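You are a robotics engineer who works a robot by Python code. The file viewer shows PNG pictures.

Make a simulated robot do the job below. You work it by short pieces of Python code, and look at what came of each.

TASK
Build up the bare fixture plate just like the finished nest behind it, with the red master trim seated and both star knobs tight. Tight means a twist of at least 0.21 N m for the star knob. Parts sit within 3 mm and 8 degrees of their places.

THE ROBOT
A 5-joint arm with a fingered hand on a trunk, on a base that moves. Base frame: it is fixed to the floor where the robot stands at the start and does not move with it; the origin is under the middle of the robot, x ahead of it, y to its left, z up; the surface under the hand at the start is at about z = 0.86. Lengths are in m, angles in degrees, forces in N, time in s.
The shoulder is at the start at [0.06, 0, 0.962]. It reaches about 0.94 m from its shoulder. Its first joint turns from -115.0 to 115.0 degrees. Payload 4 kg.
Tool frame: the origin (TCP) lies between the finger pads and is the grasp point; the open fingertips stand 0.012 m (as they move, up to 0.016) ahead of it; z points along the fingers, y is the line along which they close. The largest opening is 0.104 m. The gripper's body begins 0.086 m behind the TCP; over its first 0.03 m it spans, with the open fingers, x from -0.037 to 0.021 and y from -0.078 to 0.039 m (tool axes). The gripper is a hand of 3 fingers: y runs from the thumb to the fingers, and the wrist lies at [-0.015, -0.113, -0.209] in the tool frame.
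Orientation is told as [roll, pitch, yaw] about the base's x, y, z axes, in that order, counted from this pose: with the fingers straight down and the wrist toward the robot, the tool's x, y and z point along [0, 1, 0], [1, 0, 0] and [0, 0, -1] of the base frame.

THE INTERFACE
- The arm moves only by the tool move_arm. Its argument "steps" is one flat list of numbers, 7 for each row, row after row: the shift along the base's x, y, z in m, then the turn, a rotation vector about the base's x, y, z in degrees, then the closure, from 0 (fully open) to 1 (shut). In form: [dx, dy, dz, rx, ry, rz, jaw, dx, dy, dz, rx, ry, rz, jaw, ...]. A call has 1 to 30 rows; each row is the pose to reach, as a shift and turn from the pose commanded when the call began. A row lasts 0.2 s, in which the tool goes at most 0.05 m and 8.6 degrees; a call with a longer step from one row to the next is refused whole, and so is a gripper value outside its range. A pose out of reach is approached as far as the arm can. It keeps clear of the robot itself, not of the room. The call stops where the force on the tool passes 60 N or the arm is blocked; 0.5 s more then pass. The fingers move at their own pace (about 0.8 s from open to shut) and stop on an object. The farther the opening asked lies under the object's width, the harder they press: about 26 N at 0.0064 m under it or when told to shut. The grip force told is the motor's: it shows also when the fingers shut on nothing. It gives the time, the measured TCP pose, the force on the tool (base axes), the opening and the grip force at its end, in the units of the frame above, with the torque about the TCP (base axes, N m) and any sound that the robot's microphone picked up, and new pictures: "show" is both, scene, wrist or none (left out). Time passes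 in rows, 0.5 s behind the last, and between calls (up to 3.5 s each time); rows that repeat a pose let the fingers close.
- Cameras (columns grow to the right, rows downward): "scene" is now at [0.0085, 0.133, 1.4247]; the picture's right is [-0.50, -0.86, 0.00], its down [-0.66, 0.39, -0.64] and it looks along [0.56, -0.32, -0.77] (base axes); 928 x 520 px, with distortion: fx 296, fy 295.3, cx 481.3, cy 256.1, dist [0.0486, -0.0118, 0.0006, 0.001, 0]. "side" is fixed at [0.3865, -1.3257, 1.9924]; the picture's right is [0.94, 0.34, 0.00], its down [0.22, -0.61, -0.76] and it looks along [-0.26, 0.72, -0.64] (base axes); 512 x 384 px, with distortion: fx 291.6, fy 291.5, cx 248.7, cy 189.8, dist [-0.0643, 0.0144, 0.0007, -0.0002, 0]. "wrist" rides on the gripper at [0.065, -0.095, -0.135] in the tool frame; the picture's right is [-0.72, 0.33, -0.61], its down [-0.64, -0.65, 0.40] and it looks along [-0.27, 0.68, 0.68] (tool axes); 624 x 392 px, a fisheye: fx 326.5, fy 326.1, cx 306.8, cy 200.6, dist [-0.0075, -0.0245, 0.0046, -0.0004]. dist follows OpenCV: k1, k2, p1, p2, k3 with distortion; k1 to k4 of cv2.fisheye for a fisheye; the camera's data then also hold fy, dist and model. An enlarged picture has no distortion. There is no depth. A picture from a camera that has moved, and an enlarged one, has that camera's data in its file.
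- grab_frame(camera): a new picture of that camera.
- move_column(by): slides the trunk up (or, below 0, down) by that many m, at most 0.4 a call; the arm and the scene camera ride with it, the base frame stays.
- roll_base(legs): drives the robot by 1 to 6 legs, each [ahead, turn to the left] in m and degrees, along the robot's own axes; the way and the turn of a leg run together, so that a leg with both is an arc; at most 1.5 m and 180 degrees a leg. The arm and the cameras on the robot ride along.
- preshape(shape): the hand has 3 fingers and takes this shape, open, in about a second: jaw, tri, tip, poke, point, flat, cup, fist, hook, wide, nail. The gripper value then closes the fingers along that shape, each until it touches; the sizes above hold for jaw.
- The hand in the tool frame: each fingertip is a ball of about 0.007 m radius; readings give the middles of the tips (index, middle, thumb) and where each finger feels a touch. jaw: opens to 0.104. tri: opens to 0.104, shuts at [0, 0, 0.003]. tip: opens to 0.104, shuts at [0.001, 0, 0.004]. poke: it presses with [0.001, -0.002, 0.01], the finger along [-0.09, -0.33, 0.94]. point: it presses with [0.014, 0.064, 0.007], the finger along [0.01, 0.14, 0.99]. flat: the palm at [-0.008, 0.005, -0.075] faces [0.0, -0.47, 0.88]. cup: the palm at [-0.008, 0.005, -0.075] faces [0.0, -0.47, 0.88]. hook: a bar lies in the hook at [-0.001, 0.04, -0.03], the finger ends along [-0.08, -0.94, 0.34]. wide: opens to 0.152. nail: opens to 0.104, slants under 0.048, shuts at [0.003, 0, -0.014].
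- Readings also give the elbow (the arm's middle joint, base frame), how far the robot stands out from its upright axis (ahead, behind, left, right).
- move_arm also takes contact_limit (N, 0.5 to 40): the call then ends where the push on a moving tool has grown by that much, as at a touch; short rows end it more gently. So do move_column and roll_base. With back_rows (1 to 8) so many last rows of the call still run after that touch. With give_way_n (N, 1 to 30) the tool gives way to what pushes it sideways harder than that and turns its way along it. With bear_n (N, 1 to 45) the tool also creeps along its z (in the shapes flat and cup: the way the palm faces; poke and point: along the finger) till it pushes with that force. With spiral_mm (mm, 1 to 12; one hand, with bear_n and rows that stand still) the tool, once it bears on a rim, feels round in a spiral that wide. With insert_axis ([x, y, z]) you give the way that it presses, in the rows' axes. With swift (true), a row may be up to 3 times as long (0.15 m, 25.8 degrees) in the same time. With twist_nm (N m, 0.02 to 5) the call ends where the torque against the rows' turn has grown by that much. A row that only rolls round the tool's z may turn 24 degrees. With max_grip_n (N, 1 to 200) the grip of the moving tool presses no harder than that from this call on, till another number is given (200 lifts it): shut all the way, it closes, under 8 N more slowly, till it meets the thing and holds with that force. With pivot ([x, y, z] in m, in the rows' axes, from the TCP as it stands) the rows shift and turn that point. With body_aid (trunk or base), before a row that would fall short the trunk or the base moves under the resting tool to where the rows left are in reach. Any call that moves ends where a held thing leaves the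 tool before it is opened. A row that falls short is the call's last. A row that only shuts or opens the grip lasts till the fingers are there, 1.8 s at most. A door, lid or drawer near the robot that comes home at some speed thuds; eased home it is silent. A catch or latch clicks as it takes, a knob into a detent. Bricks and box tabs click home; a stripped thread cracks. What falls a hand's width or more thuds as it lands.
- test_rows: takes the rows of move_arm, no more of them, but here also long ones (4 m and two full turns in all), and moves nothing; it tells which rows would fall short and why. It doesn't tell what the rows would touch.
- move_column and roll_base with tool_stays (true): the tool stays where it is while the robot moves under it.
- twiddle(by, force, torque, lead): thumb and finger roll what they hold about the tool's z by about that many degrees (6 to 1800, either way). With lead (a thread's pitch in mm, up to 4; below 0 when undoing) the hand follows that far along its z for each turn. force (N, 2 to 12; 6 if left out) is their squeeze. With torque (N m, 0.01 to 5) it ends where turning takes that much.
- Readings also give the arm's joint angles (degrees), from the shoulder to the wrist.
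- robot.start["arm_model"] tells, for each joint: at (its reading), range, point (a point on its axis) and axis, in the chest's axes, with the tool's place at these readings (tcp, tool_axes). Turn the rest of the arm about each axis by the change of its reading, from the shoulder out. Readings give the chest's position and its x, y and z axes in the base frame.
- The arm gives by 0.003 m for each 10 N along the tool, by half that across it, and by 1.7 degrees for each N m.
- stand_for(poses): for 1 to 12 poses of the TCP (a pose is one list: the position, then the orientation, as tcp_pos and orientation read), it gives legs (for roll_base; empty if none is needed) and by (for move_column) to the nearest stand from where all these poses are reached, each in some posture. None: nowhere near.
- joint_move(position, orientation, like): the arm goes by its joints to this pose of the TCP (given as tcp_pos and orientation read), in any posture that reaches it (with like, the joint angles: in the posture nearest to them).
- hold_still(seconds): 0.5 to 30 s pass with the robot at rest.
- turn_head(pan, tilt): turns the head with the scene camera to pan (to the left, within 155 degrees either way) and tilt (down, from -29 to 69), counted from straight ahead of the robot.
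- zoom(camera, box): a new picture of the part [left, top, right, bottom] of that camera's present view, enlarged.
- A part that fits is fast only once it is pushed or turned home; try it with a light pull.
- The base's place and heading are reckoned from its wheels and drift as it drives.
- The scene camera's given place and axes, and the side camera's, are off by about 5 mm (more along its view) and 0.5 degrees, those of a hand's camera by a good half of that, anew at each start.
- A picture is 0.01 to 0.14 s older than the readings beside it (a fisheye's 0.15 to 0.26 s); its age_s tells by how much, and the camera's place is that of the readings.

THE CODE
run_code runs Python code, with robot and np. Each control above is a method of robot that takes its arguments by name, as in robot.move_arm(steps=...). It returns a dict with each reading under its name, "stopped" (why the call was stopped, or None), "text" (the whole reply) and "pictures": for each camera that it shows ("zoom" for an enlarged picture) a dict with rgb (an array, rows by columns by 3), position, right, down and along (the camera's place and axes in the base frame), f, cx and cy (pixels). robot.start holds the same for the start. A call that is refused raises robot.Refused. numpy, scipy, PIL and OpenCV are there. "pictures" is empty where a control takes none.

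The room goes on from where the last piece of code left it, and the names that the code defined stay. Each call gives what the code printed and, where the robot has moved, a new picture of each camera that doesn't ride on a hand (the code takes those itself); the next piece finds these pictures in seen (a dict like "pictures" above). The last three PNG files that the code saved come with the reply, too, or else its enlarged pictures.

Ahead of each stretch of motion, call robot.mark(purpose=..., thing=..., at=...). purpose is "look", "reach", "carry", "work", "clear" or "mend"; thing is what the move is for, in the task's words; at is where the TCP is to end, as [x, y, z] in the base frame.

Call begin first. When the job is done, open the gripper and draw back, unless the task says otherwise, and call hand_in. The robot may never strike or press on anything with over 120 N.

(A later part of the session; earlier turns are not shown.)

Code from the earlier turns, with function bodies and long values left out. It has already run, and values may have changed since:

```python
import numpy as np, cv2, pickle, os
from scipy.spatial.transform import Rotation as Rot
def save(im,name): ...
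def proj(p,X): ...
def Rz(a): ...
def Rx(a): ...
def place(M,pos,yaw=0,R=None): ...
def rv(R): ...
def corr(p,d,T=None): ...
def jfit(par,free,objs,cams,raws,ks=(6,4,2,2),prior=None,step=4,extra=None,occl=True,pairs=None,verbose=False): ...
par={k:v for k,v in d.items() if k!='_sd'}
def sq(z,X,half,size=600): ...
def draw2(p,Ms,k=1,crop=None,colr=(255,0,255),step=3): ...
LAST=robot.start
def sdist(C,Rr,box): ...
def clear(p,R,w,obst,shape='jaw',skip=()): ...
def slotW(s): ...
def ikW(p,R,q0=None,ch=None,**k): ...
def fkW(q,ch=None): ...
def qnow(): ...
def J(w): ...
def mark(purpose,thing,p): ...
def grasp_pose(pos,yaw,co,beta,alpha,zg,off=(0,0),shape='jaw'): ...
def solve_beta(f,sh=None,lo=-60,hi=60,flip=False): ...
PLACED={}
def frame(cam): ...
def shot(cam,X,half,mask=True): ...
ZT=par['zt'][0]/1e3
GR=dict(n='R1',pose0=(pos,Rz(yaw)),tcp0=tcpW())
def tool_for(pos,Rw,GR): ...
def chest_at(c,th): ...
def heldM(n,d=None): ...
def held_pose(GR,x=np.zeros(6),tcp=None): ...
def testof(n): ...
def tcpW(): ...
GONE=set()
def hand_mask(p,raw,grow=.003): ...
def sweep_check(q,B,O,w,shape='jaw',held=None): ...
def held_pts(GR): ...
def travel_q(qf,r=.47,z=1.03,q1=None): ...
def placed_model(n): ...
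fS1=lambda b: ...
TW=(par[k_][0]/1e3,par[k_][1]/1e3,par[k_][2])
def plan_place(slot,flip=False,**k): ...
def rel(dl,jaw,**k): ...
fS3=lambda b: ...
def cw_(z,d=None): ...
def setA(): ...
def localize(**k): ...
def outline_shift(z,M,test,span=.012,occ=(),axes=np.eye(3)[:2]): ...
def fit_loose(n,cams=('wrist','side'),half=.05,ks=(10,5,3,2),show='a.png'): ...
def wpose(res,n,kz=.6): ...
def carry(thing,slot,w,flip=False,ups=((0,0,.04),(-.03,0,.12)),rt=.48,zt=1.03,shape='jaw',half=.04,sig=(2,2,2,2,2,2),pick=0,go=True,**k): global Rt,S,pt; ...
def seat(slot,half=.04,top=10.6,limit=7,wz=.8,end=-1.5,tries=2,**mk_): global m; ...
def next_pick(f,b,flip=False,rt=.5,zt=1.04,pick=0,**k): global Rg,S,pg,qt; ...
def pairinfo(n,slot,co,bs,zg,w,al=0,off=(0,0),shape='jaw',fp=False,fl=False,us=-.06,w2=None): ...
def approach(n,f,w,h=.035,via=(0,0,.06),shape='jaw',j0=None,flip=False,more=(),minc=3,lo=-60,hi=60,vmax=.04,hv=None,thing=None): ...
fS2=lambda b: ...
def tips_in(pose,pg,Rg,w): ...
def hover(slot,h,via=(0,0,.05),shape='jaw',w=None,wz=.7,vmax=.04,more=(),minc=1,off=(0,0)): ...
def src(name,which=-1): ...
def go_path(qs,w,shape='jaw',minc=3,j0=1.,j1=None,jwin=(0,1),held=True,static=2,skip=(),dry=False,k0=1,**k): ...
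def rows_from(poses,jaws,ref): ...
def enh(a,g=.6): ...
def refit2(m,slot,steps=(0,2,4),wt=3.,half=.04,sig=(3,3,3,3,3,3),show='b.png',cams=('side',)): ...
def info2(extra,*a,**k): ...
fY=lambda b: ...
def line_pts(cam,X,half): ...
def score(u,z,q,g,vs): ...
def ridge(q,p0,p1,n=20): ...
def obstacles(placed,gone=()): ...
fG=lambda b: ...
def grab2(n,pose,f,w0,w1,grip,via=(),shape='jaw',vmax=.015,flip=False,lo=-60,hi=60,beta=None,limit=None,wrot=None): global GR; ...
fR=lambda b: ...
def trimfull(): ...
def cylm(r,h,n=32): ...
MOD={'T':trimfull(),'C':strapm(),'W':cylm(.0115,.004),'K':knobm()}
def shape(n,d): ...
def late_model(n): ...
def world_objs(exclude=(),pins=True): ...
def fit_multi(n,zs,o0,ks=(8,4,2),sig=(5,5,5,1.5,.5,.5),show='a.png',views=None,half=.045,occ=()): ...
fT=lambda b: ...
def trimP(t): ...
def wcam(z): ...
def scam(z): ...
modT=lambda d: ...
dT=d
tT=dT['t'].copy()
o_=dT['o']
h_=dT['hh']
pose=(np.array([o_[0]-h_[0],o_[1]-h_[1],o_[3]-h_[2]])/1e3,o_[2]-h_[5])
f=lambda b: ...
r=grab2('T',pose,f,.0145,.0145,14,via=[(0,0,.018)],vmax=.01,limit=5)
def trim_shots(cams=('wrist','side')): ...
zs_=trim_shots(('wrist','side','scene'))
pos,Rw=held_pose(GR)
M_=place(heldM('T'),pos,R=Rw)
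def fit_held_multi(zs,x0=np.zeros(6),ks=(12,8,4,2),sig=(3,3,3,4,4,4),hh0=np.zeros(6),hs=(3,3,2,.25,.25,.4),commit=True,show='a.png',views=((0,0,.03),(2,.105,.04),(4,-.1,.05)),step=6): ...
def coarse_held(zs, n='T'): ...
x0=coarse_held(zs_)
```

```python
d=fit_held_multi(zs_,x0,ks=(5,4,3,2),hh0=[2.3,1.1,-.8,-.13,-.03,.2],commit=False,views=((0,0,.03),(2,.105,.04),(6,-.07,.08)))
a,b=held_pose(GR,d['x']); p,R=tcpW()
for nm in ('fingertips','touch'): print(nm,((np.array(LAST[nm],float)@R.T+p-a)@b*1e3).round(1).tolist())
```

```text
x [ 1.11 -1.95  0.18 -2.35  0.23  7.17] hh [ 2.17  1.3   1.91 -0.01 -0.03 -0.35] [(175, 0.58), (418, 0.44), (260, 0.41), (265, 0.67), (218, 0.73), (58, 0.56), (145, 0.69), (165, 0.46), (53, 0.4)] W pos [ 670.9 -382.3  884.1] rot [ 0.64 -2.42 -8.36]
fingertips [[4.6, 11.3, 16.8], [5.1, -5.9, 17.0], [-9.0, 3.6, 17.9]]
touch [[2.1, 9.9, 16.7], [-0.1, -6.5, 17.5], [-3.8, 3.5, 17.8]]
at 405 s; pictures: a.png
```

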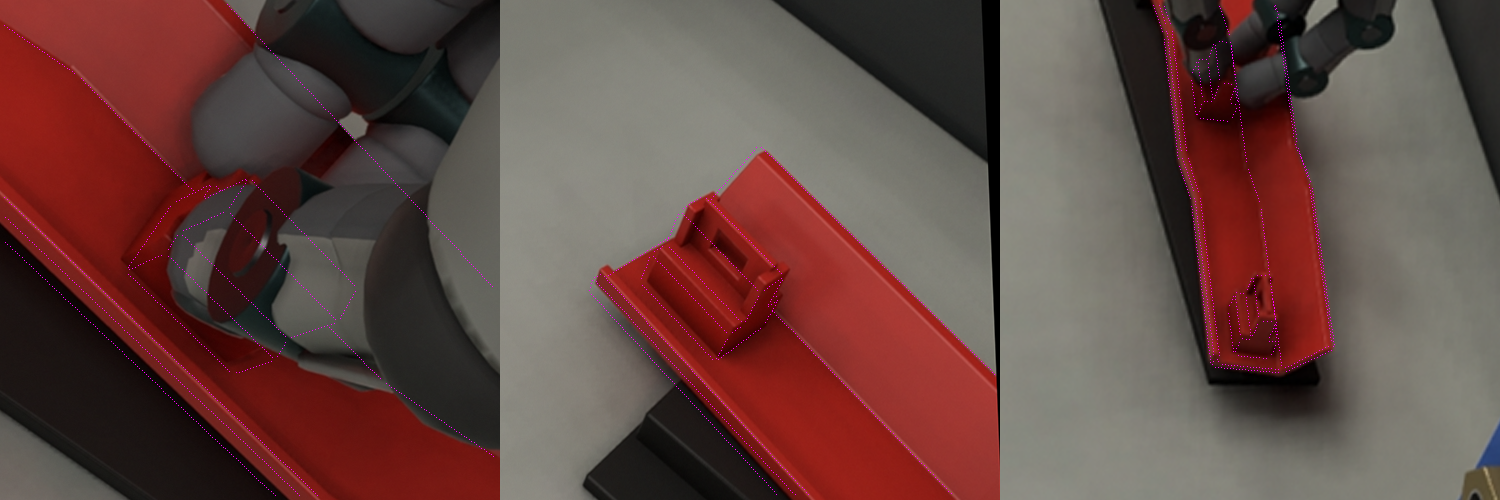

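```python
for rx in (2,4,6,8):
    d=fit_held_multi(zs_,[x0[0]+1,x0[1]-.3*(rx-2)*0,x0[2],rx,.3,7.3],ks=(3,2,2),hh0=[2.3,1.1,-.8,-.13,-.03,.2],commit=False,show=None,sig=(2,2,2,1,2,2))
f0=corr(frame('wrist'),par['cw'],TW)
```

```text
x [ 1.37 -0.79  0.75  1.58 -0.31  7.46] hh [ 2.26  1.56 -0.35 -0.1  -0.06 -0.07] [(100, 0.41), (379, 0.5), (244, 0.48), (341, 0.71), (324, 0.66), (58, 0.96), (147, 0.92), (134, 0.68), (32, 0.55)] W pos [ 670.8 -381.9  881.2] rot [ 0.07  1.47 -8.43]
x [ 0.7  -1.34 -0.04  3.61  0.68  6.94] hh [ 2.47  1.85 -0.5  -0.09 -0.07 -0.1 ] [(136, 0.89), (354, 0.5), (211, 0.41), (312, 0.75), (290, 0.92), (56, 1.07), (141, 0.83), (127, 0.48), (33, 0.56)] W pos [ 669.8 -381.8  881.6] rot [ 1.04  3.49 -7.89]
x [ 0.57 -1.05  0.06  6.2   0.85  7.02] hh [ 2.35  1.97 -1.24 -0.22 -0.02  0.29] [(125, 0.78), (259, 0.58), (167, 0.66), (351, 0.57), (308, 0.58), (48, 0.84), (134, 0.71), (121, 0.58), (45, 1.16)] W pos [ 669.  -381.7  880.8] rot [ 1.09  6.12 -7.6 ]
x [ 0.43 -1.12  0.07  6.8   0.65  7.13] hh [ 2.49  2.18 -1.2  -0.2  -0.01  0.28] [(110, 0.65), (213, 0.59), (130, 0.69), (347, 0.53), (313, 0.53), (48, 0.8), (129, 0.75), (124, 0.62), (43, 0.96)] W pos [ 668.9 -381.7  880.8] rot [ 0.92  6.73 -7.72]
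at 405 s; pictures: none, as the robot has not moved
```

```python
zs_=trim_shots(('wrist','side','scene'))
d=fit_held_multi(zs_[:5],[1.2,-.8,.7,1.6,-.3,7.4],ks=(6,4,3,2),hh0=[2.3,1.1,-.8,-.13,-.03,.2],commit=False,show=None,sig=(2,2,2,2,2,2))
a,b=held_pose(GR,d['x']); M_=place(heldM('T'),a,R=b)
save(np.hstack([draw2(sq(cw_(zs_[i]),a+b@[0,dy,dz],h_,650),[M_]) for i,dy,dz,h_ in((0,0.005,.006,.024),(2,.105,0,.026),(4,-.105,.016,.026))]),'a.png')
```

```text
x [ 1.3  -0.82  0.73  1.59 -0.27  7.43] hh [ 2.3   1.1  -0.8  -0.13 -0.03  0.2 ] [(96, 0.41), (362, 0.52), (250, 0.52), (344, 0.72), (326, 0.69)] W pos [ 670.8 -382.4  880.8] rot [ 0.06  1.51 -8.13]
at 405 s; pictures: a.png
```

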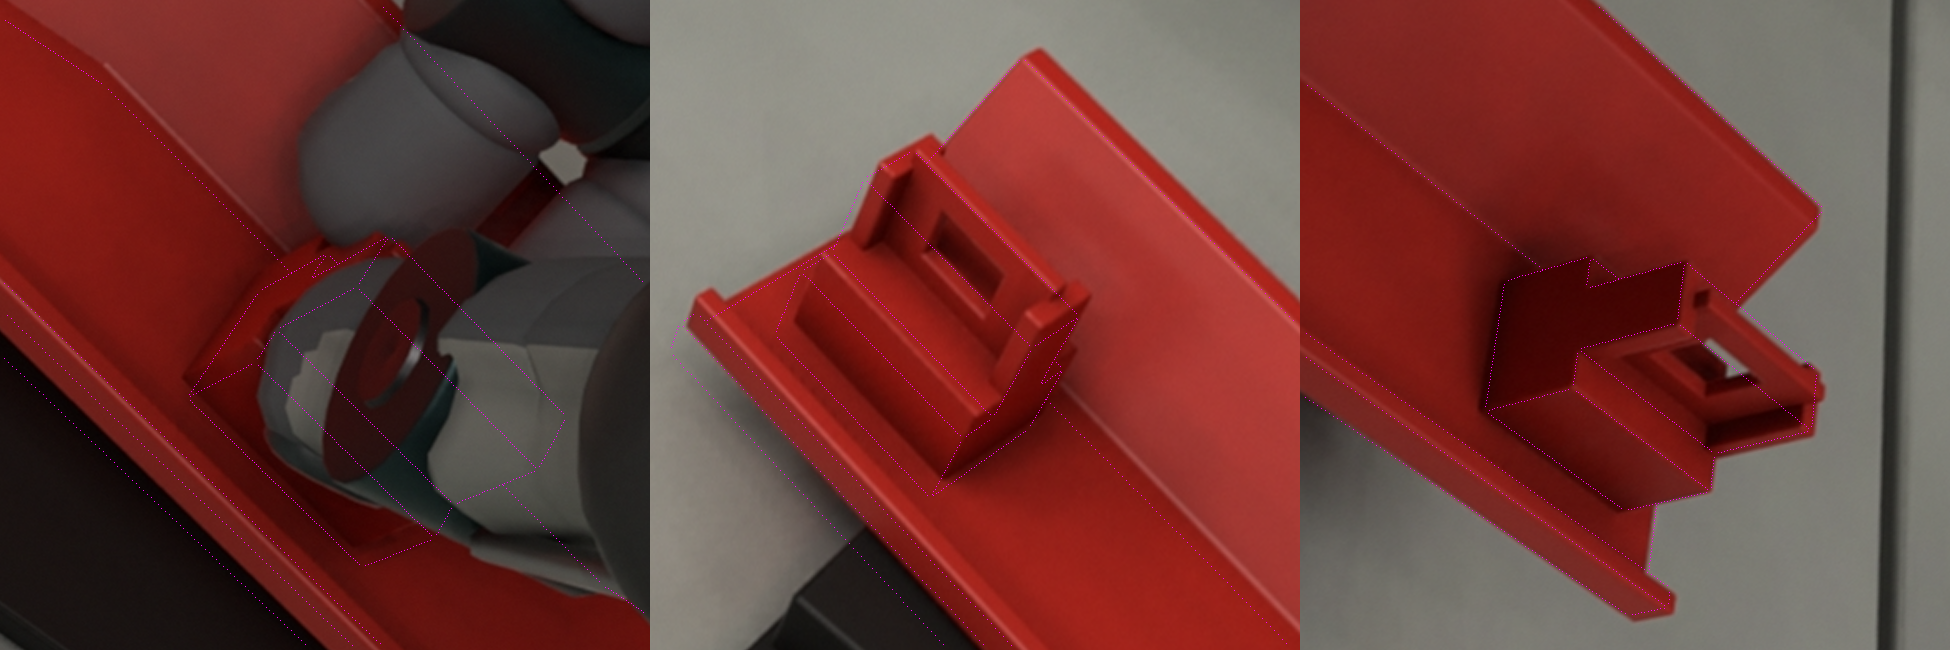

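```python
from scipy.optimize import minimize
def sil_fit(zs,x0,n=None,test=None,scale=.5,stp=1.,maxfev=500):
    n=GR['n'] if n is None else n; M=heldM(n); tc=tcpW(); D=[]; test=testof(n) if test is None else test
    for z in zs:
        q=cw_(z); im=z['rgb'].astype(np.float32); msk=test(im).astype(np.float32); hm=(hand_mask(z,z)>0) if z['cam']=='wrist' else np.ones(msk.shape,bool)
        sz=(int(msk.shape[1]*scale),int(msk.shape[0]*scale)); D.append((q,cv2.resize(msk,sz,interpolation=cv2.INTER_AREA),cv2.resize(hm.astype(np.float32),sz,interpolation=cv2.INTER_AREA)>.99))
    def cost(x):
        a,b=held_pose(GR,x,tc); V=M[0]@b.T+a; c=0
        for q,msk,hm in D:
            U=(proj(q,V)+.5)*scale-.5; im=np.zeros(msk.shape,np.uint8)
            for fc in M[1]: cv2.fillPoly(im,[np.round(U[fc]*16).astype(np.int32)],255,lineType=cv2.LINE_AA,shift=4)
            c+=np.abs((im/255.-msk)*hm).sum()
        return c
    x0=np.array(x0,float); so=minimize(cost,x0,method='Nelder-Mead',options=dict(initial_simplex=x0+np.vstack([np.zeros(6),np.eye(6)*stp]),xatol=.05,fatol=2,maxfev=maxfev))
    print('sil',round(cost(x0)),'->',round(so.fun),so.x.round(2)); return so.x
x1=sil_fit(zs_[:5],d['x']); x1=sil_fit(zs_[:5],x1)
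d=fit_held_multi(zs_,x1,ks=(4,3,2),hh0=[2.3,1.1,-.8,-.13,-.03,.2],commit=False,views=((0,0,.03),(2,.105,.03),(6,-.07,.08)),sig=(2,2,2,2,2,2))
```

```text
sil 39868 -> 36540 [ 0.87 -0.2   0.35  1.85  0.07  7.76]
sil 36540 -> 36421 [ 0.88 -0.17  0.17  2.34  0.27  7.72]
x [ 2.13  0.54  0.9   1.85 -0.62  8.35] hh [ 1.74  0.6   0.69  0.   -0.04 -0.16] [(470, 0.37), (721, 0.29), (417, 0.31), (592, 0.32), (417, 0.38), (58, 0.42), (145, 0.51), (172, 0.41), (52, 0.46)] W pos [ 671.4 -382.2  882.2] rot [-0.09  1.77 -9.42]
at 405 s; pictures: a.png
```

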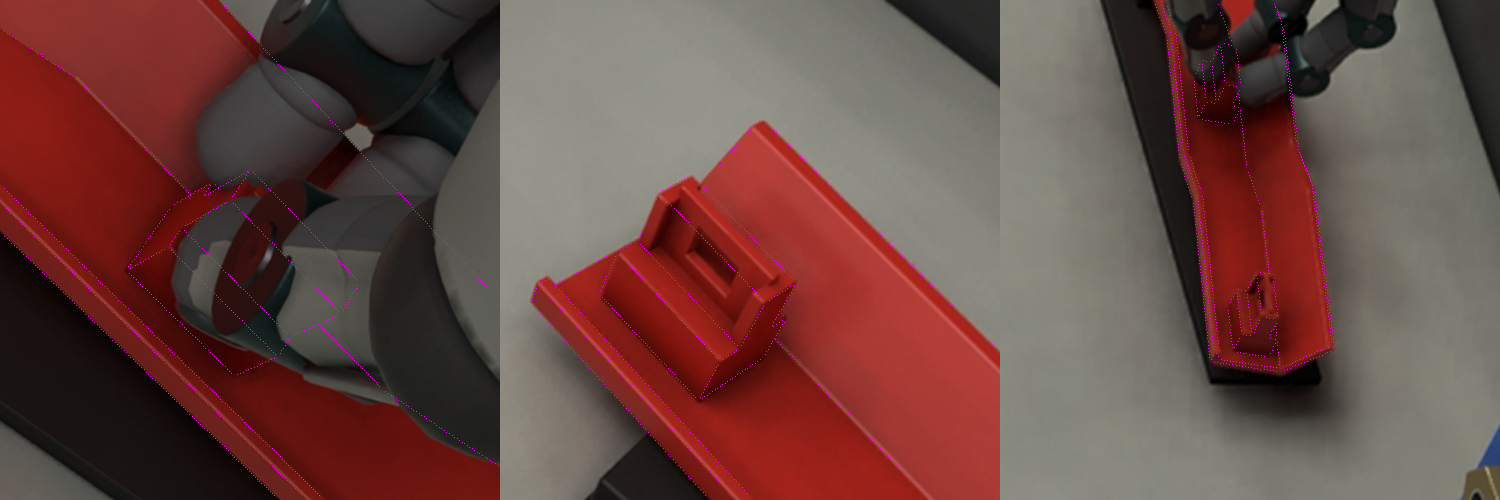

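```python
d=fit_held_multi(zs_,d['x'],ks=(3,2,2),hh0=d['hh'],commit=True,show=None,sig=(2,2,2,2,2,2))
a,b=held_pose(GR); p,R=tcpW()
for nm in ('fingertips','touch'): print(nm,((np.array(LAST[nm],float)@R.T+p-a)@b*1e3).round(1).tolist())
mark('carry','red master trim',tool_for(slotW('T')[0],Rz(slotW('T')[1]),GR)[0])
r=rel([(0,0,3),(0,0,8),(0,0,13),(0,0,16),(0,0,16),(0,0,16)],1.)
zs_=trim_shots(('wrist','side'))
d=fit_held_multi(zs_,ks=(8,5,3,2),hh0=d['hh'],commit=False,views=((0,0,.03),(2,.105,.03),(6,-.07,.08)),sig=(2,2,2,2,2,2))
```

```text
x [ 2.17  0.57  0.94  1.83 -0.63  8.36] hh [ 1.65  0.55  0.79  0.05 -0.02 -0.15] [(472, 0.34), (722, 0.28), (415, 0.31), (583, 0.32), (408, 0.36), (58, 0.39), (144, 0.55), (172, 0.42), (52, 0.48)] W pos [ 671.4 -382.2  882.2] rot [-0.06  1.77 -9.42]
fingertips [[2.3, 10.1, 18.0], [3.2, -7.0, 18.0], [-11.2, 2.1, 18.0]]
touch [[-0.2, 8.6, 17.7], [-2.0, -7.8, 18.1], [-6.0, 2.1, 18.3]]
t 406.2 W [ 665.4 -380.2  919.8] ori [-0.4 -3.5 -0.9] F(W) [ 0.9  0.1 -1.7] M [-0.02, -0.01, -0.01] w 0.001 g 10.2 q [-68.8  56.7  64.7  18.1  -0.6] chest z 1.1206 stopped None
    mean force: [0.69, -0.2, -0.2] | fingertips: [[0.0057, 0.0063, 0.0037], [-0.0109, 0.0051, 0.0039], [0.0002, -0.0077, 0.0026]] | touch: [[0.0054, 0.0013, 0.003], [-0.0116, 0.0002, 0.0025], [0.0011, -0.0027, 0.0027]]
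x [ 0.11 -0.06  0.31  0.97  0.93  0.15] hh [ 1.66  1.43  1.45  0.02 -0.02  0.01] [(407, 0.26), (654, 0.29), (422, 0.38), (548, 0.35), (387, 0.42), (60, 0.54), (145, 0.52)] W pos [ 669.3 -381.9  899.5] rot [ 0.75  2.79 -9.41]
at 406 s; pictures: scene, side, a.png
```

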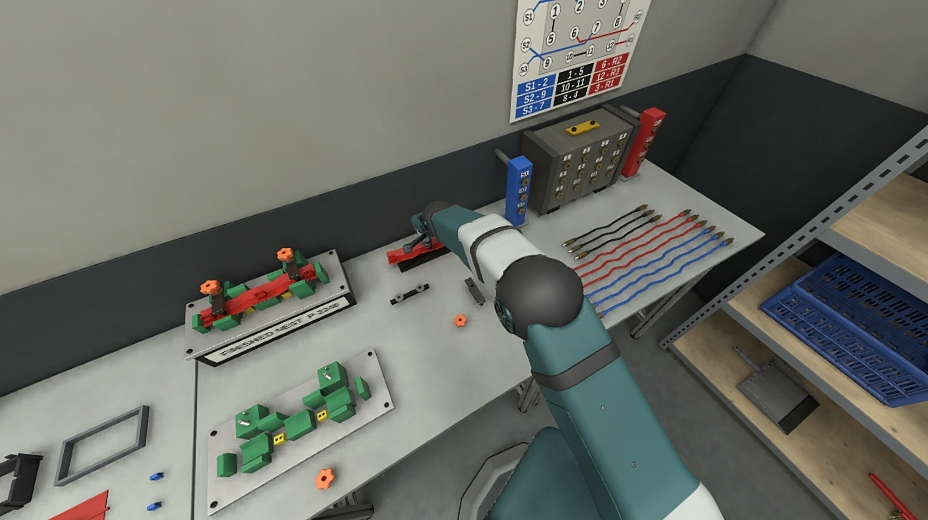

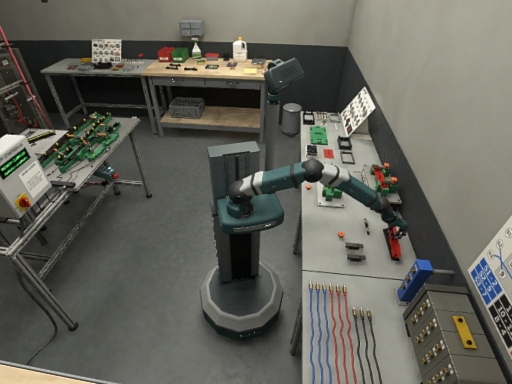

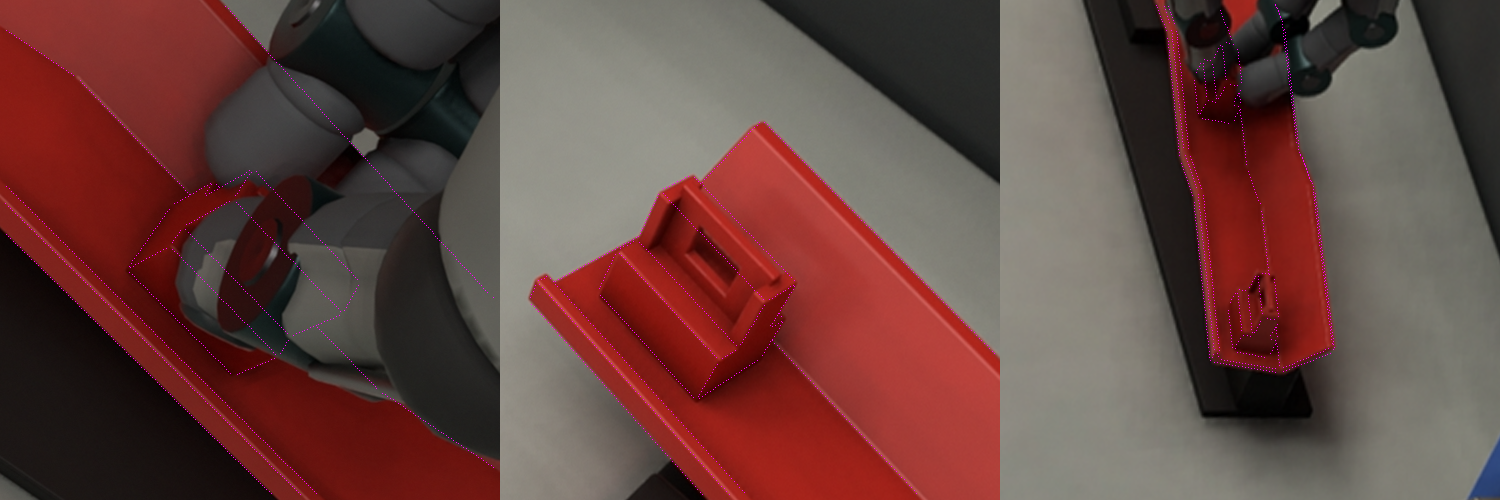

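```python
d=fit_held_multi(zs_,d['x'],ks=(3,2),hh0=d['hh'],commit=True,show=None,sig=(2,2,2,2,2,2)); hhT=d['hh']
kp=dict(rng=(.38,.56),pref=lambda b,r:.0,nlegs=(1,2),margin=.02,umax=0.,q1lim=(-88,100))
S,pt,Rt=plan_place('T',False,**kp); s=S[0]
qf=ikW(pt,Rt,ch=chest_at(s['b'][:2],s['b'][2]),q0=np.zeros(5))[0]; qt=travel_q(qf,r=.5,z=1.05); print(qf.round(1),qt.round(1),clear(pt,Rt,.003,obstacles(PLACED,GONE)))
c=sweep_check(qt,s['B'],obstacles(PLACED,GONE),.003,'jaw',held=held_pts(GR)); assert c[0]>35
p,R=tcpW(); qs=[ikW(p+np.array(u),R,q0=qnow())[0] for u in ((0,0,.03),(-.04,0,.11))]
r=go_path([*qs,qt],.003,minc=5,vmax=.035)
zs_=trim_shots(('wrist','side'))
d=fit_held_multi(zs_,ks=(8,5,3,2),hh0=hhT,commit=True,views=((0,0,.03),(2,.105,.03),(4,-.1,.04)),sig=(2,2,2,2,2,2))
```

```text
x [ 0.11 -0.06  0.32  0.97  0.93  0.15] hh [ 1.46  1.33  1.7   0.01 -0.02  0.08] [(408, 0.26), (656, 0.28), (423, 0.38), (544, 0.35), (383, 0.41), (59, 0.5), (145, 0.52)] W pos [ 669.1 -382.   899.7] rot [ 0.74  2.78 -9.35]
0 cost 0.57 legs [[-0.347, -0.198]] end [ -0.224   0.007 -70.323] r 0.452 q1 -77 clear 0.140
1 cost 0.70 legs [[-0.154, -0.348], [-0.192, -0.051]] end [ -0.223   0.007 -70.524] r 0.451 q1 -77 clear 0.129
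[-76.7  33.1 111.5  -7.9  -1.8] [-76.7   6.4 125.3   5.1  -1.8] [(np.float64(4.4), 'S3'), (np.float64(9.5), 'G6'), (np.float64(11.8), 'G5'), (np.float64(28.2), 'Y1')]
sweep clearance (np.float64(88.0), 'held-studR') tcp u 0.29..0.40 v -0.28..0.02 z 1.050
rows 12 min clearance (np.float64(70.3), 'stands', 0)  q end [-76.7   6.4 125.3   5.1  -1.8]
t 409.7 W [ 409.9 -302.7 1050. ] ori [-0.9 -6.1  8.1] F(W) [-0.1 -0.2 -0.9] M [0.01, -0.01, -0.03] w 0.0002 g 7.6 q [-77.    6.3 124.9   5.5  -1.5] chest z 1.1206 stopped None
    mean force: [-0.45, -0.2, -0.15] | fingertips: [[0.0067, 0.0031, 0.0029], [-0.0108, 0.0042, 0.0043], [-0.0001, -0.0023, 0.0006]] | touch: [-, [-0.0073, 0.0029, 0.0026], -]
x [-0.33  0.75  1.08 -0.33  0.25 -0.07] hh [ 3.88 -0.43  1.17  0.01 -0.03  0.09] [(45, 0.43), (27, 0.68), (52, 0.7), (17, 0.31), (14, 0.41), (21, 0.53)] W pos [ 418.5 -306.  1028.5] rot [ 0.67 -0.18 -0.26]
at 410 s; pictures: scene, side, a.png
```

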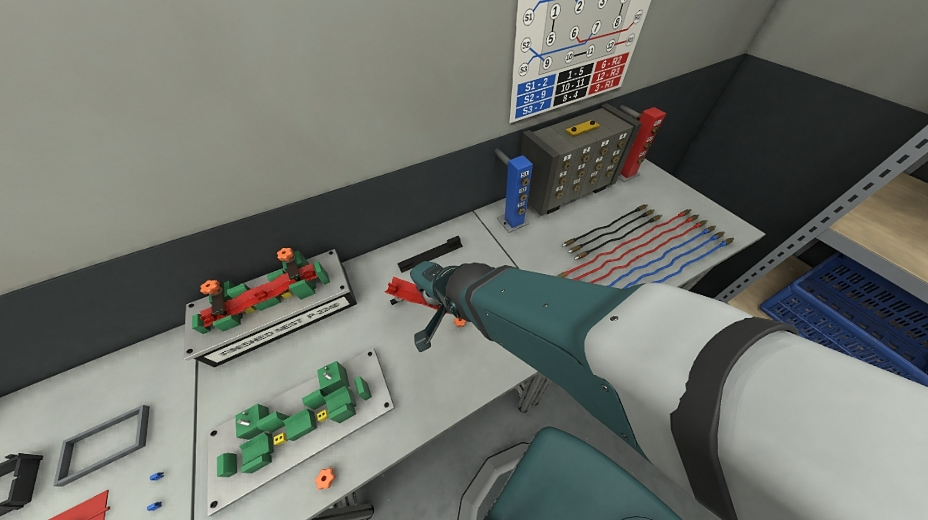

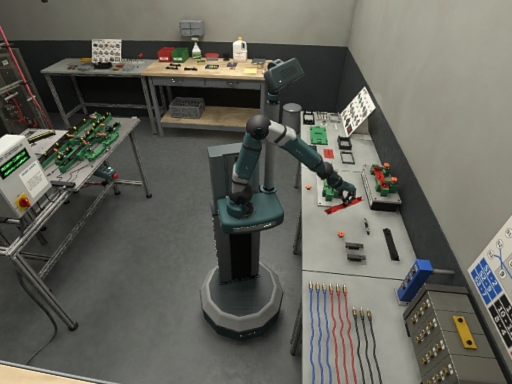

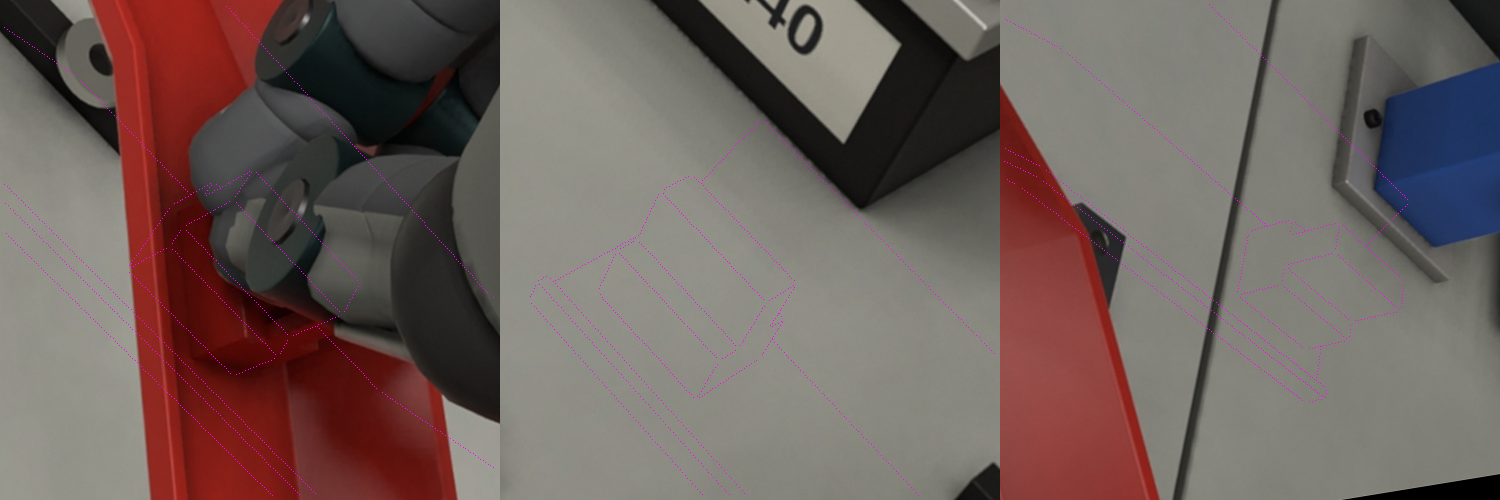

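```python
p,R=tcpW(); f0=frame('wrist'); 
zs_=[shot('side',p,.16),shot('side',p,.05),shot('wrist',p,.03),shot('scene',p,.15)]
save(f0['rgb'],'b.png')
save(np.hstack([sq(cw_(z),p+[0,0,-.008],h_,500)['rgb'] for z,h_ in zip(zs_,(.14,.04,.03,.14))]),'a.png')
```

```text
at 410 s; pictures: b.png, a.png
```

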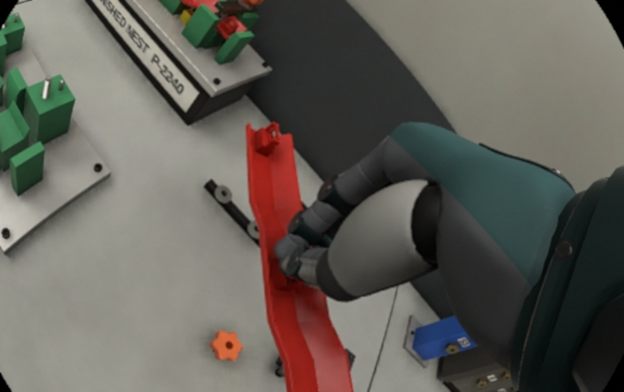

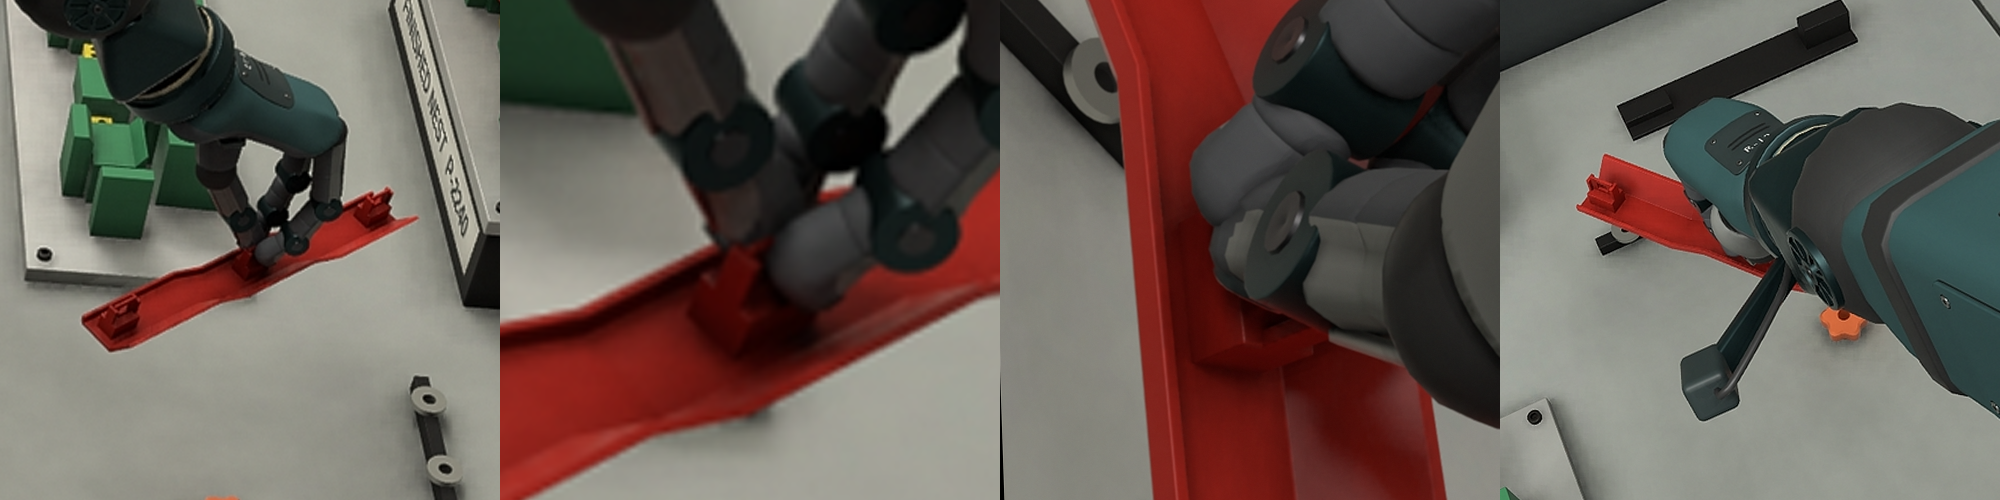

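```python
isred2=lambda c:(c[...,0]>1.55*c[...,1])&(c[...,0]>1.55*c[...,2])&(c[...,0]>35)&(c[...,1]<.42*c[...,0]+c[...,2]*.6)&(c[...,1]<c[...,2]*1.25+12)
p,R=tcpW()
zs_=[shot('wrist',p+[0,0,-.015],.06),shot('wrist',p+[.08,.06,-.02],.06),shot('wrist',p+[-.05,-.04,-.01],.05),shot('side',p+[0,0,-.015],.16),shot('scene',p+[.05,.04,-.015],.12)]
zs_=[z for z in zs_ if z is not None]
best=[]
for rz in (45,55):
    x1=sil_fit(zs_[:4],[0,0,0,0,0,rz],test=isred2,scale=.35,stp=4,maxfev=400); best.append(x1)
x1=sil_fit(zs_[:4],best[-1],test=isred2,scale=.5,stp=1.5,maxfev=400)
a,b=held_pose(GR,x1); M_=place(heldM('T'),a,R=b); print(a,rv(b))
save(np.hstack([draw2({**cw_(z),'rgb':z['rgb']},[M_])[:384,:512] if z['cam']=='side' else cv2.resize(draw2(cw_(z),[M_]),(384,384)) for z in zs_[:4]]),'a.png')
```

```text
sil 13177 -> 6350 [-9.58  2.52  3.42  3.36 -0.97 48.39]
sil 18547 -> 5612 [-7.43  5.59  2.31  7.35 -0.68 50.21]
sil 11323 -> 10870 [-6.07  5.99  0.72  9.02 -1.1  51.41]
[ 0.4149 -0.3107  1.0269] [  3.7357   8.3515 -51.7605]
at 410 s; pictures: a.png
```

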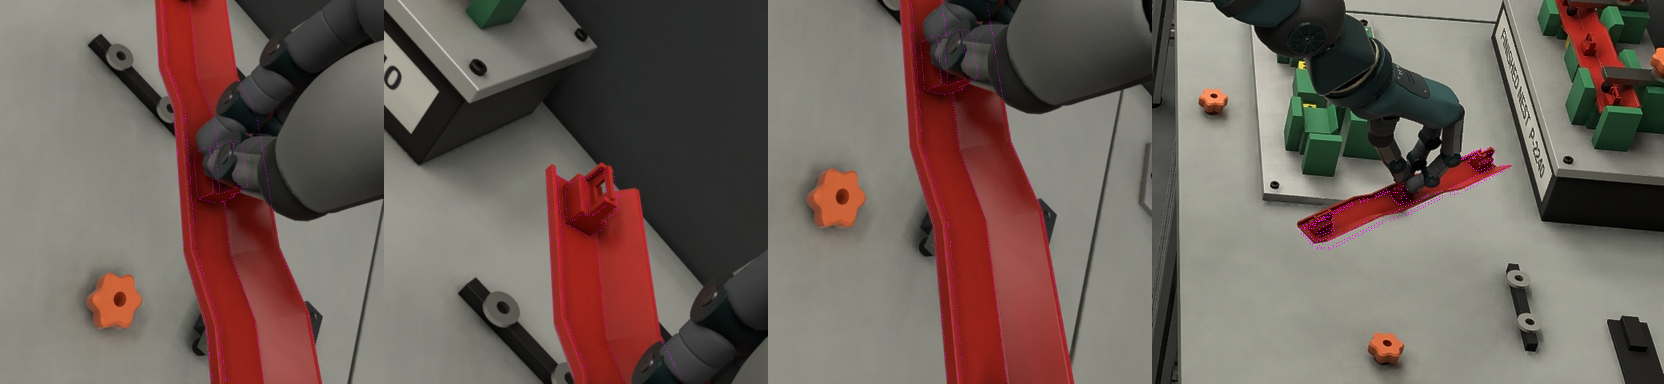

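```python
d=fit_held_multi(zs_,x1,ks=(8,5,3,2),hh0=[2,1,0,0,0,0],commit=False,views=((0,0,.04),(1,.105,.03),(3,0,.14)),sig=(4,4,4,4,4,4))
```

```text
x [-5.24  4.9  -0.24  7.19 -1.94 50.96] hh [-0.92 -0.63  1.69 -0.15  0.16 -0.77] [(486, 0.28), (337, 0.45), (511, 0.24), (170, 1.0), (145, 0.35)] W pos [ 413.1 -311.3 1029.5] rot [  2.95   6.48 -52.15]
at 410 s; pictures: a.png
```

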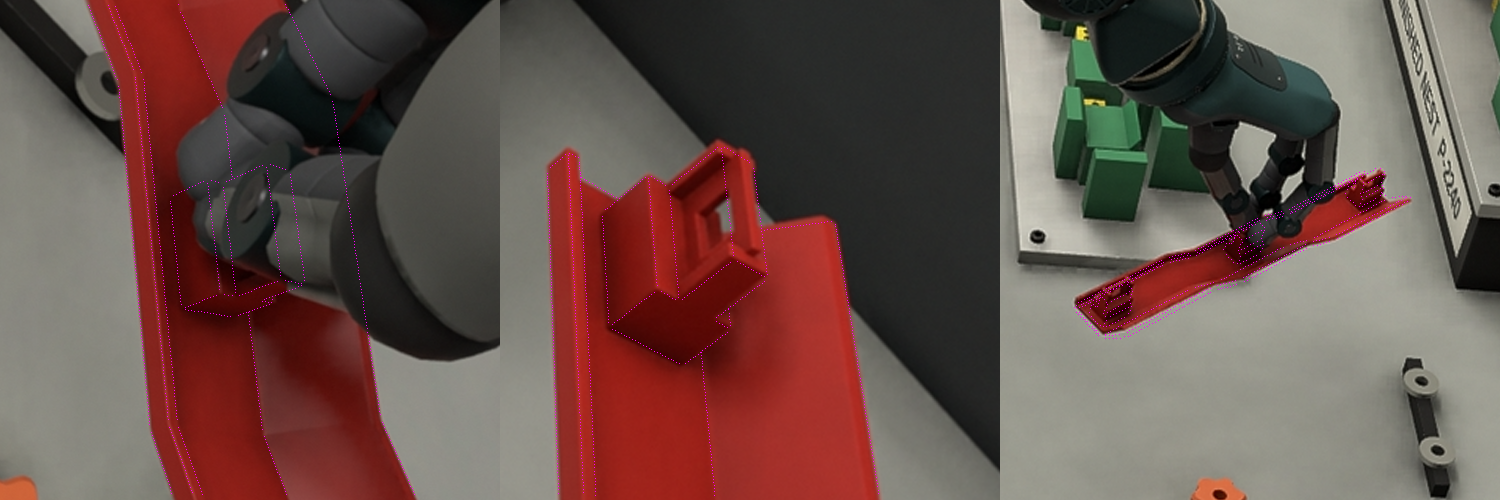

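```python
d=fit_held_multi(zs_[:3],d['x'],ks=(3,2),hh0=[1,0,1,0,0,0],commit=True,show=None,sig=(4,4,4,4,4,4))
a,b=held_pose(GR); p,R=tcpW(); V=heldM('T')[0]@b.T+a
print('axis slope deg',np.degrees(np.arcsin(b[2,1])),'cross slope',np.degrees(np.arcsin(b[2,0])),'lowest below tcp',(p[2]-V[:,2].min())*1e3,heldM('T')[0][V[:,2].argmin()]*1e3)
tgt=np.array([p[0]-.014,p[1]+.020,ZT+(p[2]-V[:,2].min())+.008])
q_=ikW(tgt,R,q0=qnow(),wrot=np.diag([1,1,.05]))[0]; pe,Re=fkW(q_); a2,b2=held_pose(GR,tcp=(pe,Re)); V2=heldM('T')[0]@b2.T+a2
O=obstacles(PLACED,GONE); print(q_.round(1),(a2*1e3).round(),rv(b2).round(1),clear(pe,Re,.003,O))
P2=np.vstack([a2+b2@[x_,y_,0] for x_ in(-.018,.019) for y_ in np.linspace(-.12,.12,25)]); P2[:,2]=.87
print(sorted((round(min(sdist(P2,0,bx) for bx in bs)*1e3,1),n_) for n_,bs in O.items())[:5],'K2 centre dist',(np.hypot(P2[:,0]-.422,P2[:,1]+.3565).min()*1e3-17).round(1))
```

```text
x [-5.34  4.89 -0.08  6.97 -1.84 50.78] hh [ 1. -0.  1. -0.  0. -0.] [(487, 0.3), (341, 0.47), (511, 0.22)] W pos [ 415.3 -310.7 1028.6] rot [  3.23   6.21 -51.17]
axis slope deg 0.21580520318510085 cross slope -6.764419402618423 lowest below tcp 30.74707837418056 [ 5.5666 52.0997 -7.9929]
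[-79.5  26.4 130.8 -20.3  -1.3] [ 401. -291.  877.] [  3.1   6.3 -48.9] [(np.float64(27.7), 'table'), (np.float64(43.2), 'K2'), (np.float64(121.7), 'C1'), (np.float64(125.6), 'stands')]
[(np.float64(9.1), 'table'), (np.float64(21.0), 'K2'), (np.float64(53.3), 'W1'), (np.float64(54.8), 'plate'), (np.float64(58.4), 'bar')] K2 centre dist 28.1
at 410 s; pictures: none, as the robot has not moved
```

```python
tilt=np.degrees(np.arctan2(16,172))
def rest_pose(u,v,yaw,h=0):
    Rw=Rz(yaw)@Rx(tilt); V=heldM('T')[0]@Rw.T; return np.array([u,v,ZT-V[:,2].min()+h]),Rw
yaw_=-49
for it in range(4):
    pt_,Rt_=tool_for(*rest_pose(.400,-.290,yaw_,.010),GR); q_,e,rr=ikW(pt_,Rt_,q0=qnow(),tool=GR['t'],wrot=np.diag([1,1,.02])); yaw_+=rr[2]
print(yaw_,q_.round(1),rr.round(2)); a2,b2=rest_pose(.400,-.290,yaw_)
P2=np.vstack([a2+b2@[x_,y_,0] for x_ in(-.018,.019) for y_ in np.linspace(-.12,.12,25)]); P2[:,2]=.87
print(sorted((round(min(sdist(P2,0,bx) for bx in bs)*1e3,1),n_) for n_,bs in O.items())[:4],(heldM('T')[0]@b2.T+a2)[[0,8,16,24,32,40],2].round(4))
mark('mend','red master trim',tool_for(a2,b2,GR)[0])
qm=ikW(pt_+[0,0,.04],Rt_,q0=qnow(),tool=GR['t'],wrot=np.diag([1,1,.02]))[0]
r=go_path([qm,q_],.003,minc=3,vmax=.018,wmax=2,static=1)
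save(frame('wrist')['rgb'],'b.png')
```

```text
-45.538481574779766 [-79.9  28.2 135.8 -35.1  -5.2] [ 0. -0.  0.]
[(np.float64(9.1), 'table'), (np.float64(19.9), 'K2'), (np.float64(49.1), 'plate'), (np.float64(59.4), 'W1')] [0.8609 0.8672 0.8614 0.8666 0.8609 0.8672]
rows 11 min clearance (np.float64(10.0), 'held-table', 10)  q end [-79.9  28.2 135.8 -35.1  -5.2]
t 412.4 W [ 392.4 -284.7  895.8] ori [ -4.6 -14.   14.3] F(W) [ 0.8  0.5 -1.3] M [-0.02, -0.01, 0.03] w 0.0002 g 6.4 q [-79.8  28.  135.7 -34.8  -5.7] chest z 1.1206 stopped None
    fingertips: [[0.0052, 0.0025, 0.0033], [-0.0112, 0.0038, 0.0037], [-0.0001, -0.0035, 0.0019]] | touch: [-, [-0.0073, 0.001, 0.0031], -]
at 412 s; pictures: scene, side, b.png
```

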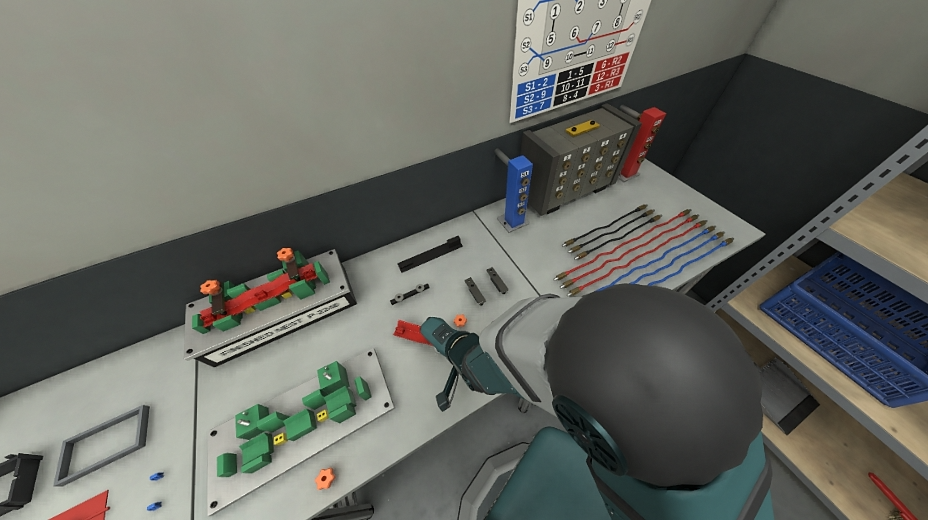

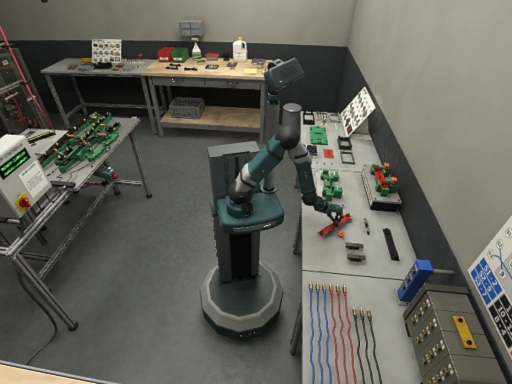

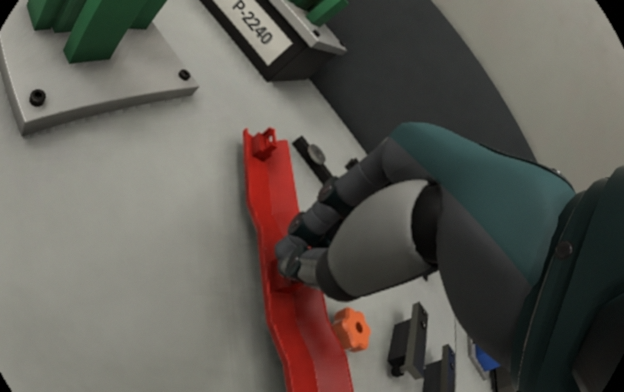

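```python
zs_=trim_shots(('wrist','side'))
d=fit_held_multi(zs_,ks=(10,6,3,2),hh0=[1,0,1,0,0,0],commit=True,views=((0,0,.04),(2,.105,.03),(5,0,.14)),sig=(3,3,3,3,3,3))
a,b=held_pose(GR); V=heldM('T')[0]@b.T+a+d['hh'][:3]/1e3; hgt_=(V[:,2].min()-ZT)*1e3; print('height',hgt_,(V[[0,32],2]-ZT)*1e3)
```

```text
x [-0.04 -0.92  0.31  2.16  0.23  0.53] hh [ 0.93  1.22  0.85 -0.15  0.12 -0.09] [(360, 0.44), (344, 0.59), (246, 0.63), (465, 0.43), (537, 0.51), (204, 0.91), (219, 0.87)] W pos [ 400.  -292.1  874.7] rot [  3.5   -0.36 -46.13]
height 8.854708279409373 [14.8475  9.2777]
at 412 s; pictures: a.png
```

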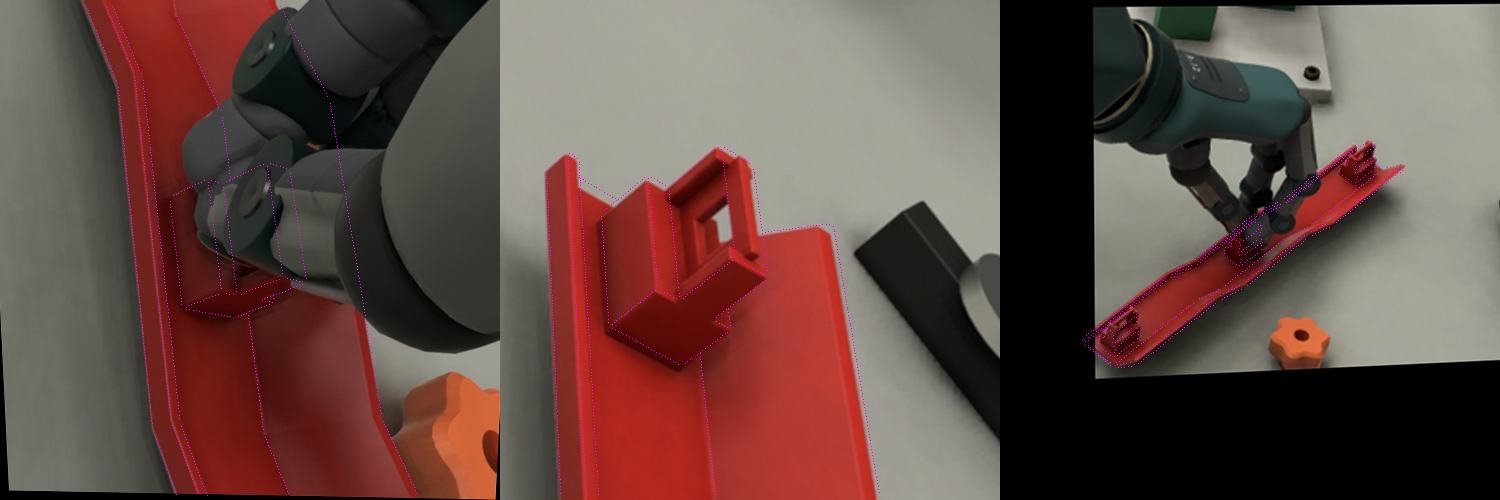

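```python
r=rel([(0,0,-3),(0,0,-6),(0,0,-8),(0,0,-9.5),(0,0,-11),(0,0,-12)],1.,contact_limit=2.5)
r=rel([(0,0,0,J(.004)),(0,0,0,J(.008)),(0,0,0,J(.012)),(0,0,0,J(.015)),(0,0,0,J(.015))],1.)
print(r['text'].split('\n')[-1])
save(frame('wrist')['rgb'],'b.png')
```

```text
t 414.3 W [ 390.8 -283.7  885.5] ori [ -4.4 -13.9  14.4] F(W) [ 0.1 -0.1  1.7] M [0.02, -0.01, -0.02] w 0.0002 g 8.4 q [-79.9  29.8 135.6 -36.4  -5.6] chest z 1.1206 stopped stopped in row 6: the force on the tool changed by as much as was asked; the commanded pose now lies on the row's line, as far along as the tool got
    fingertips: [[0.0053, 0.0018, 0.0027], [-0.0122, 0.0033, 0.0044], [-0.0007, -0.0013, 0.002]] | touch: [-, [-0.0079, 0.0006, 0.0029], -] | stopped in row 6: the force on the tool changed by as much as was asked; the commanded pose now lies on the row's line, as far along as the tool got
t 416.4 W [ 390.9 -283.7  885.3] ori [ -4.4 -13.9  14.4] F(W) [-0.   1.   0.7] M [0.01, -0.02, 0.02] w 0.0161 g 0.0 q [-79.9  29.8 135.6 -36.5  -5.6] chest z 1.1206 stopped None
    mean force: [0.24, 0.08, 0.14] | fingertips: [[0.0049, 0.0163, 0.0045], [-0.0115, 0.0158, 0.0042], [0.0003, -0.0157, 0.0026]]
head pan, tilt: [40.1, 52.1]
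at 416 s; pictures: scene, side, b.png
```

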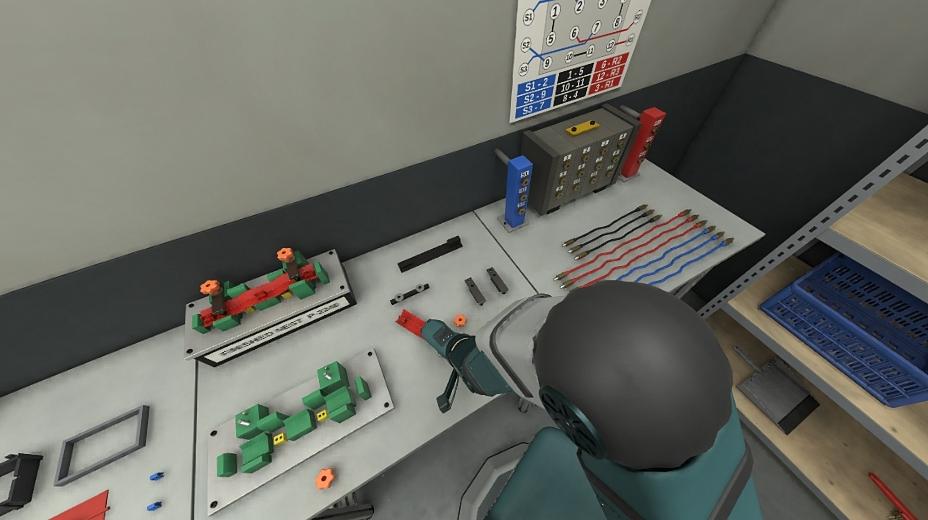

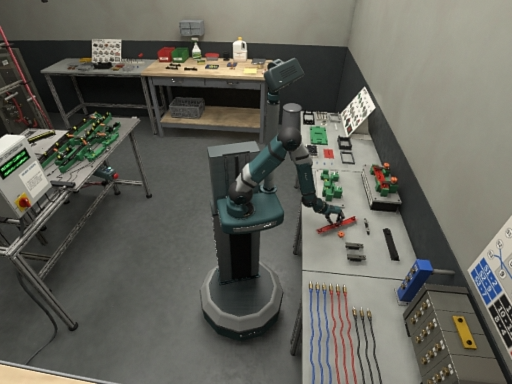

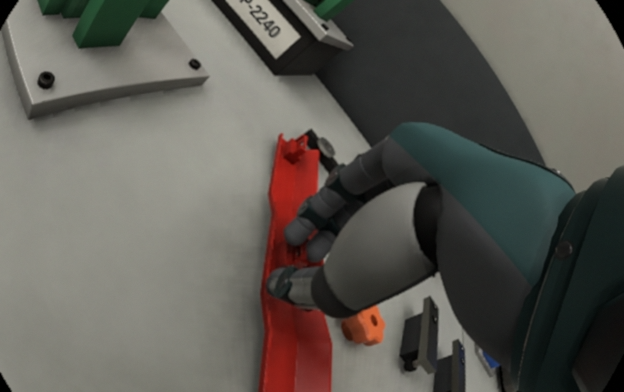

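```python
p,R=tcpW()
zs_=[shot('wrist',p+[0,0,-.01],.05),shot('wrist',p+[.09,.045,-.01],.05),shot('wrist',p+[-.06,-.035,-.01],.05),shot('side',p+[0,0,-.015],.16),shot('side',p,.05)]
x1=sil_fit(zs_[:4],[0,0,0,0,0,14],test=isred2,scale=.35,stp=4,maxfev=400); x1=sil_fit(zs_[:4],x1,test=isred2,scale=.5,stp=1.5,maxfev=400)
d=fit_held_multi(zs_,x1,ks=(8,5,3,2),hh0=[1,1,1,0,0,0],commit=False,views=((0,0,.035),(1,.105,.03),(4,0,.035)),sig=(4,4,4,4,4,4))
a,b=held_pose(GR,d['x']); print(((np.array(LAST['fingertips'],float)@R.T+p-a)@b*1e3).round(1).tolist())
```

```text
sil 13357 -> 10257 [-0.39 12.37  6.44 -3.67 -4.3  12.77]
sil 20706 -> 19560 [ 0.42 17.39  6.61 -1.28 -2.26 14.21]
x [ 2.01 14.99  3.36 -1.2  -3.22 14.37] hh [ 0.92  1.29  0.92 -0.01  0.04  0.08] [(462, 0.46), (350, 0.48), (538, 0.39), (204, 0.72), (180, 0.74)] W pos [ 411.5 -286.6  864.6] rot [  5.49  -2.44 -60.39]
[[-13.5, 4.6, 20.4], [2.0, -0.3, 22.4], [-17.5, -27.5, 18.0]]
at 416 s; pictures: a.png
```

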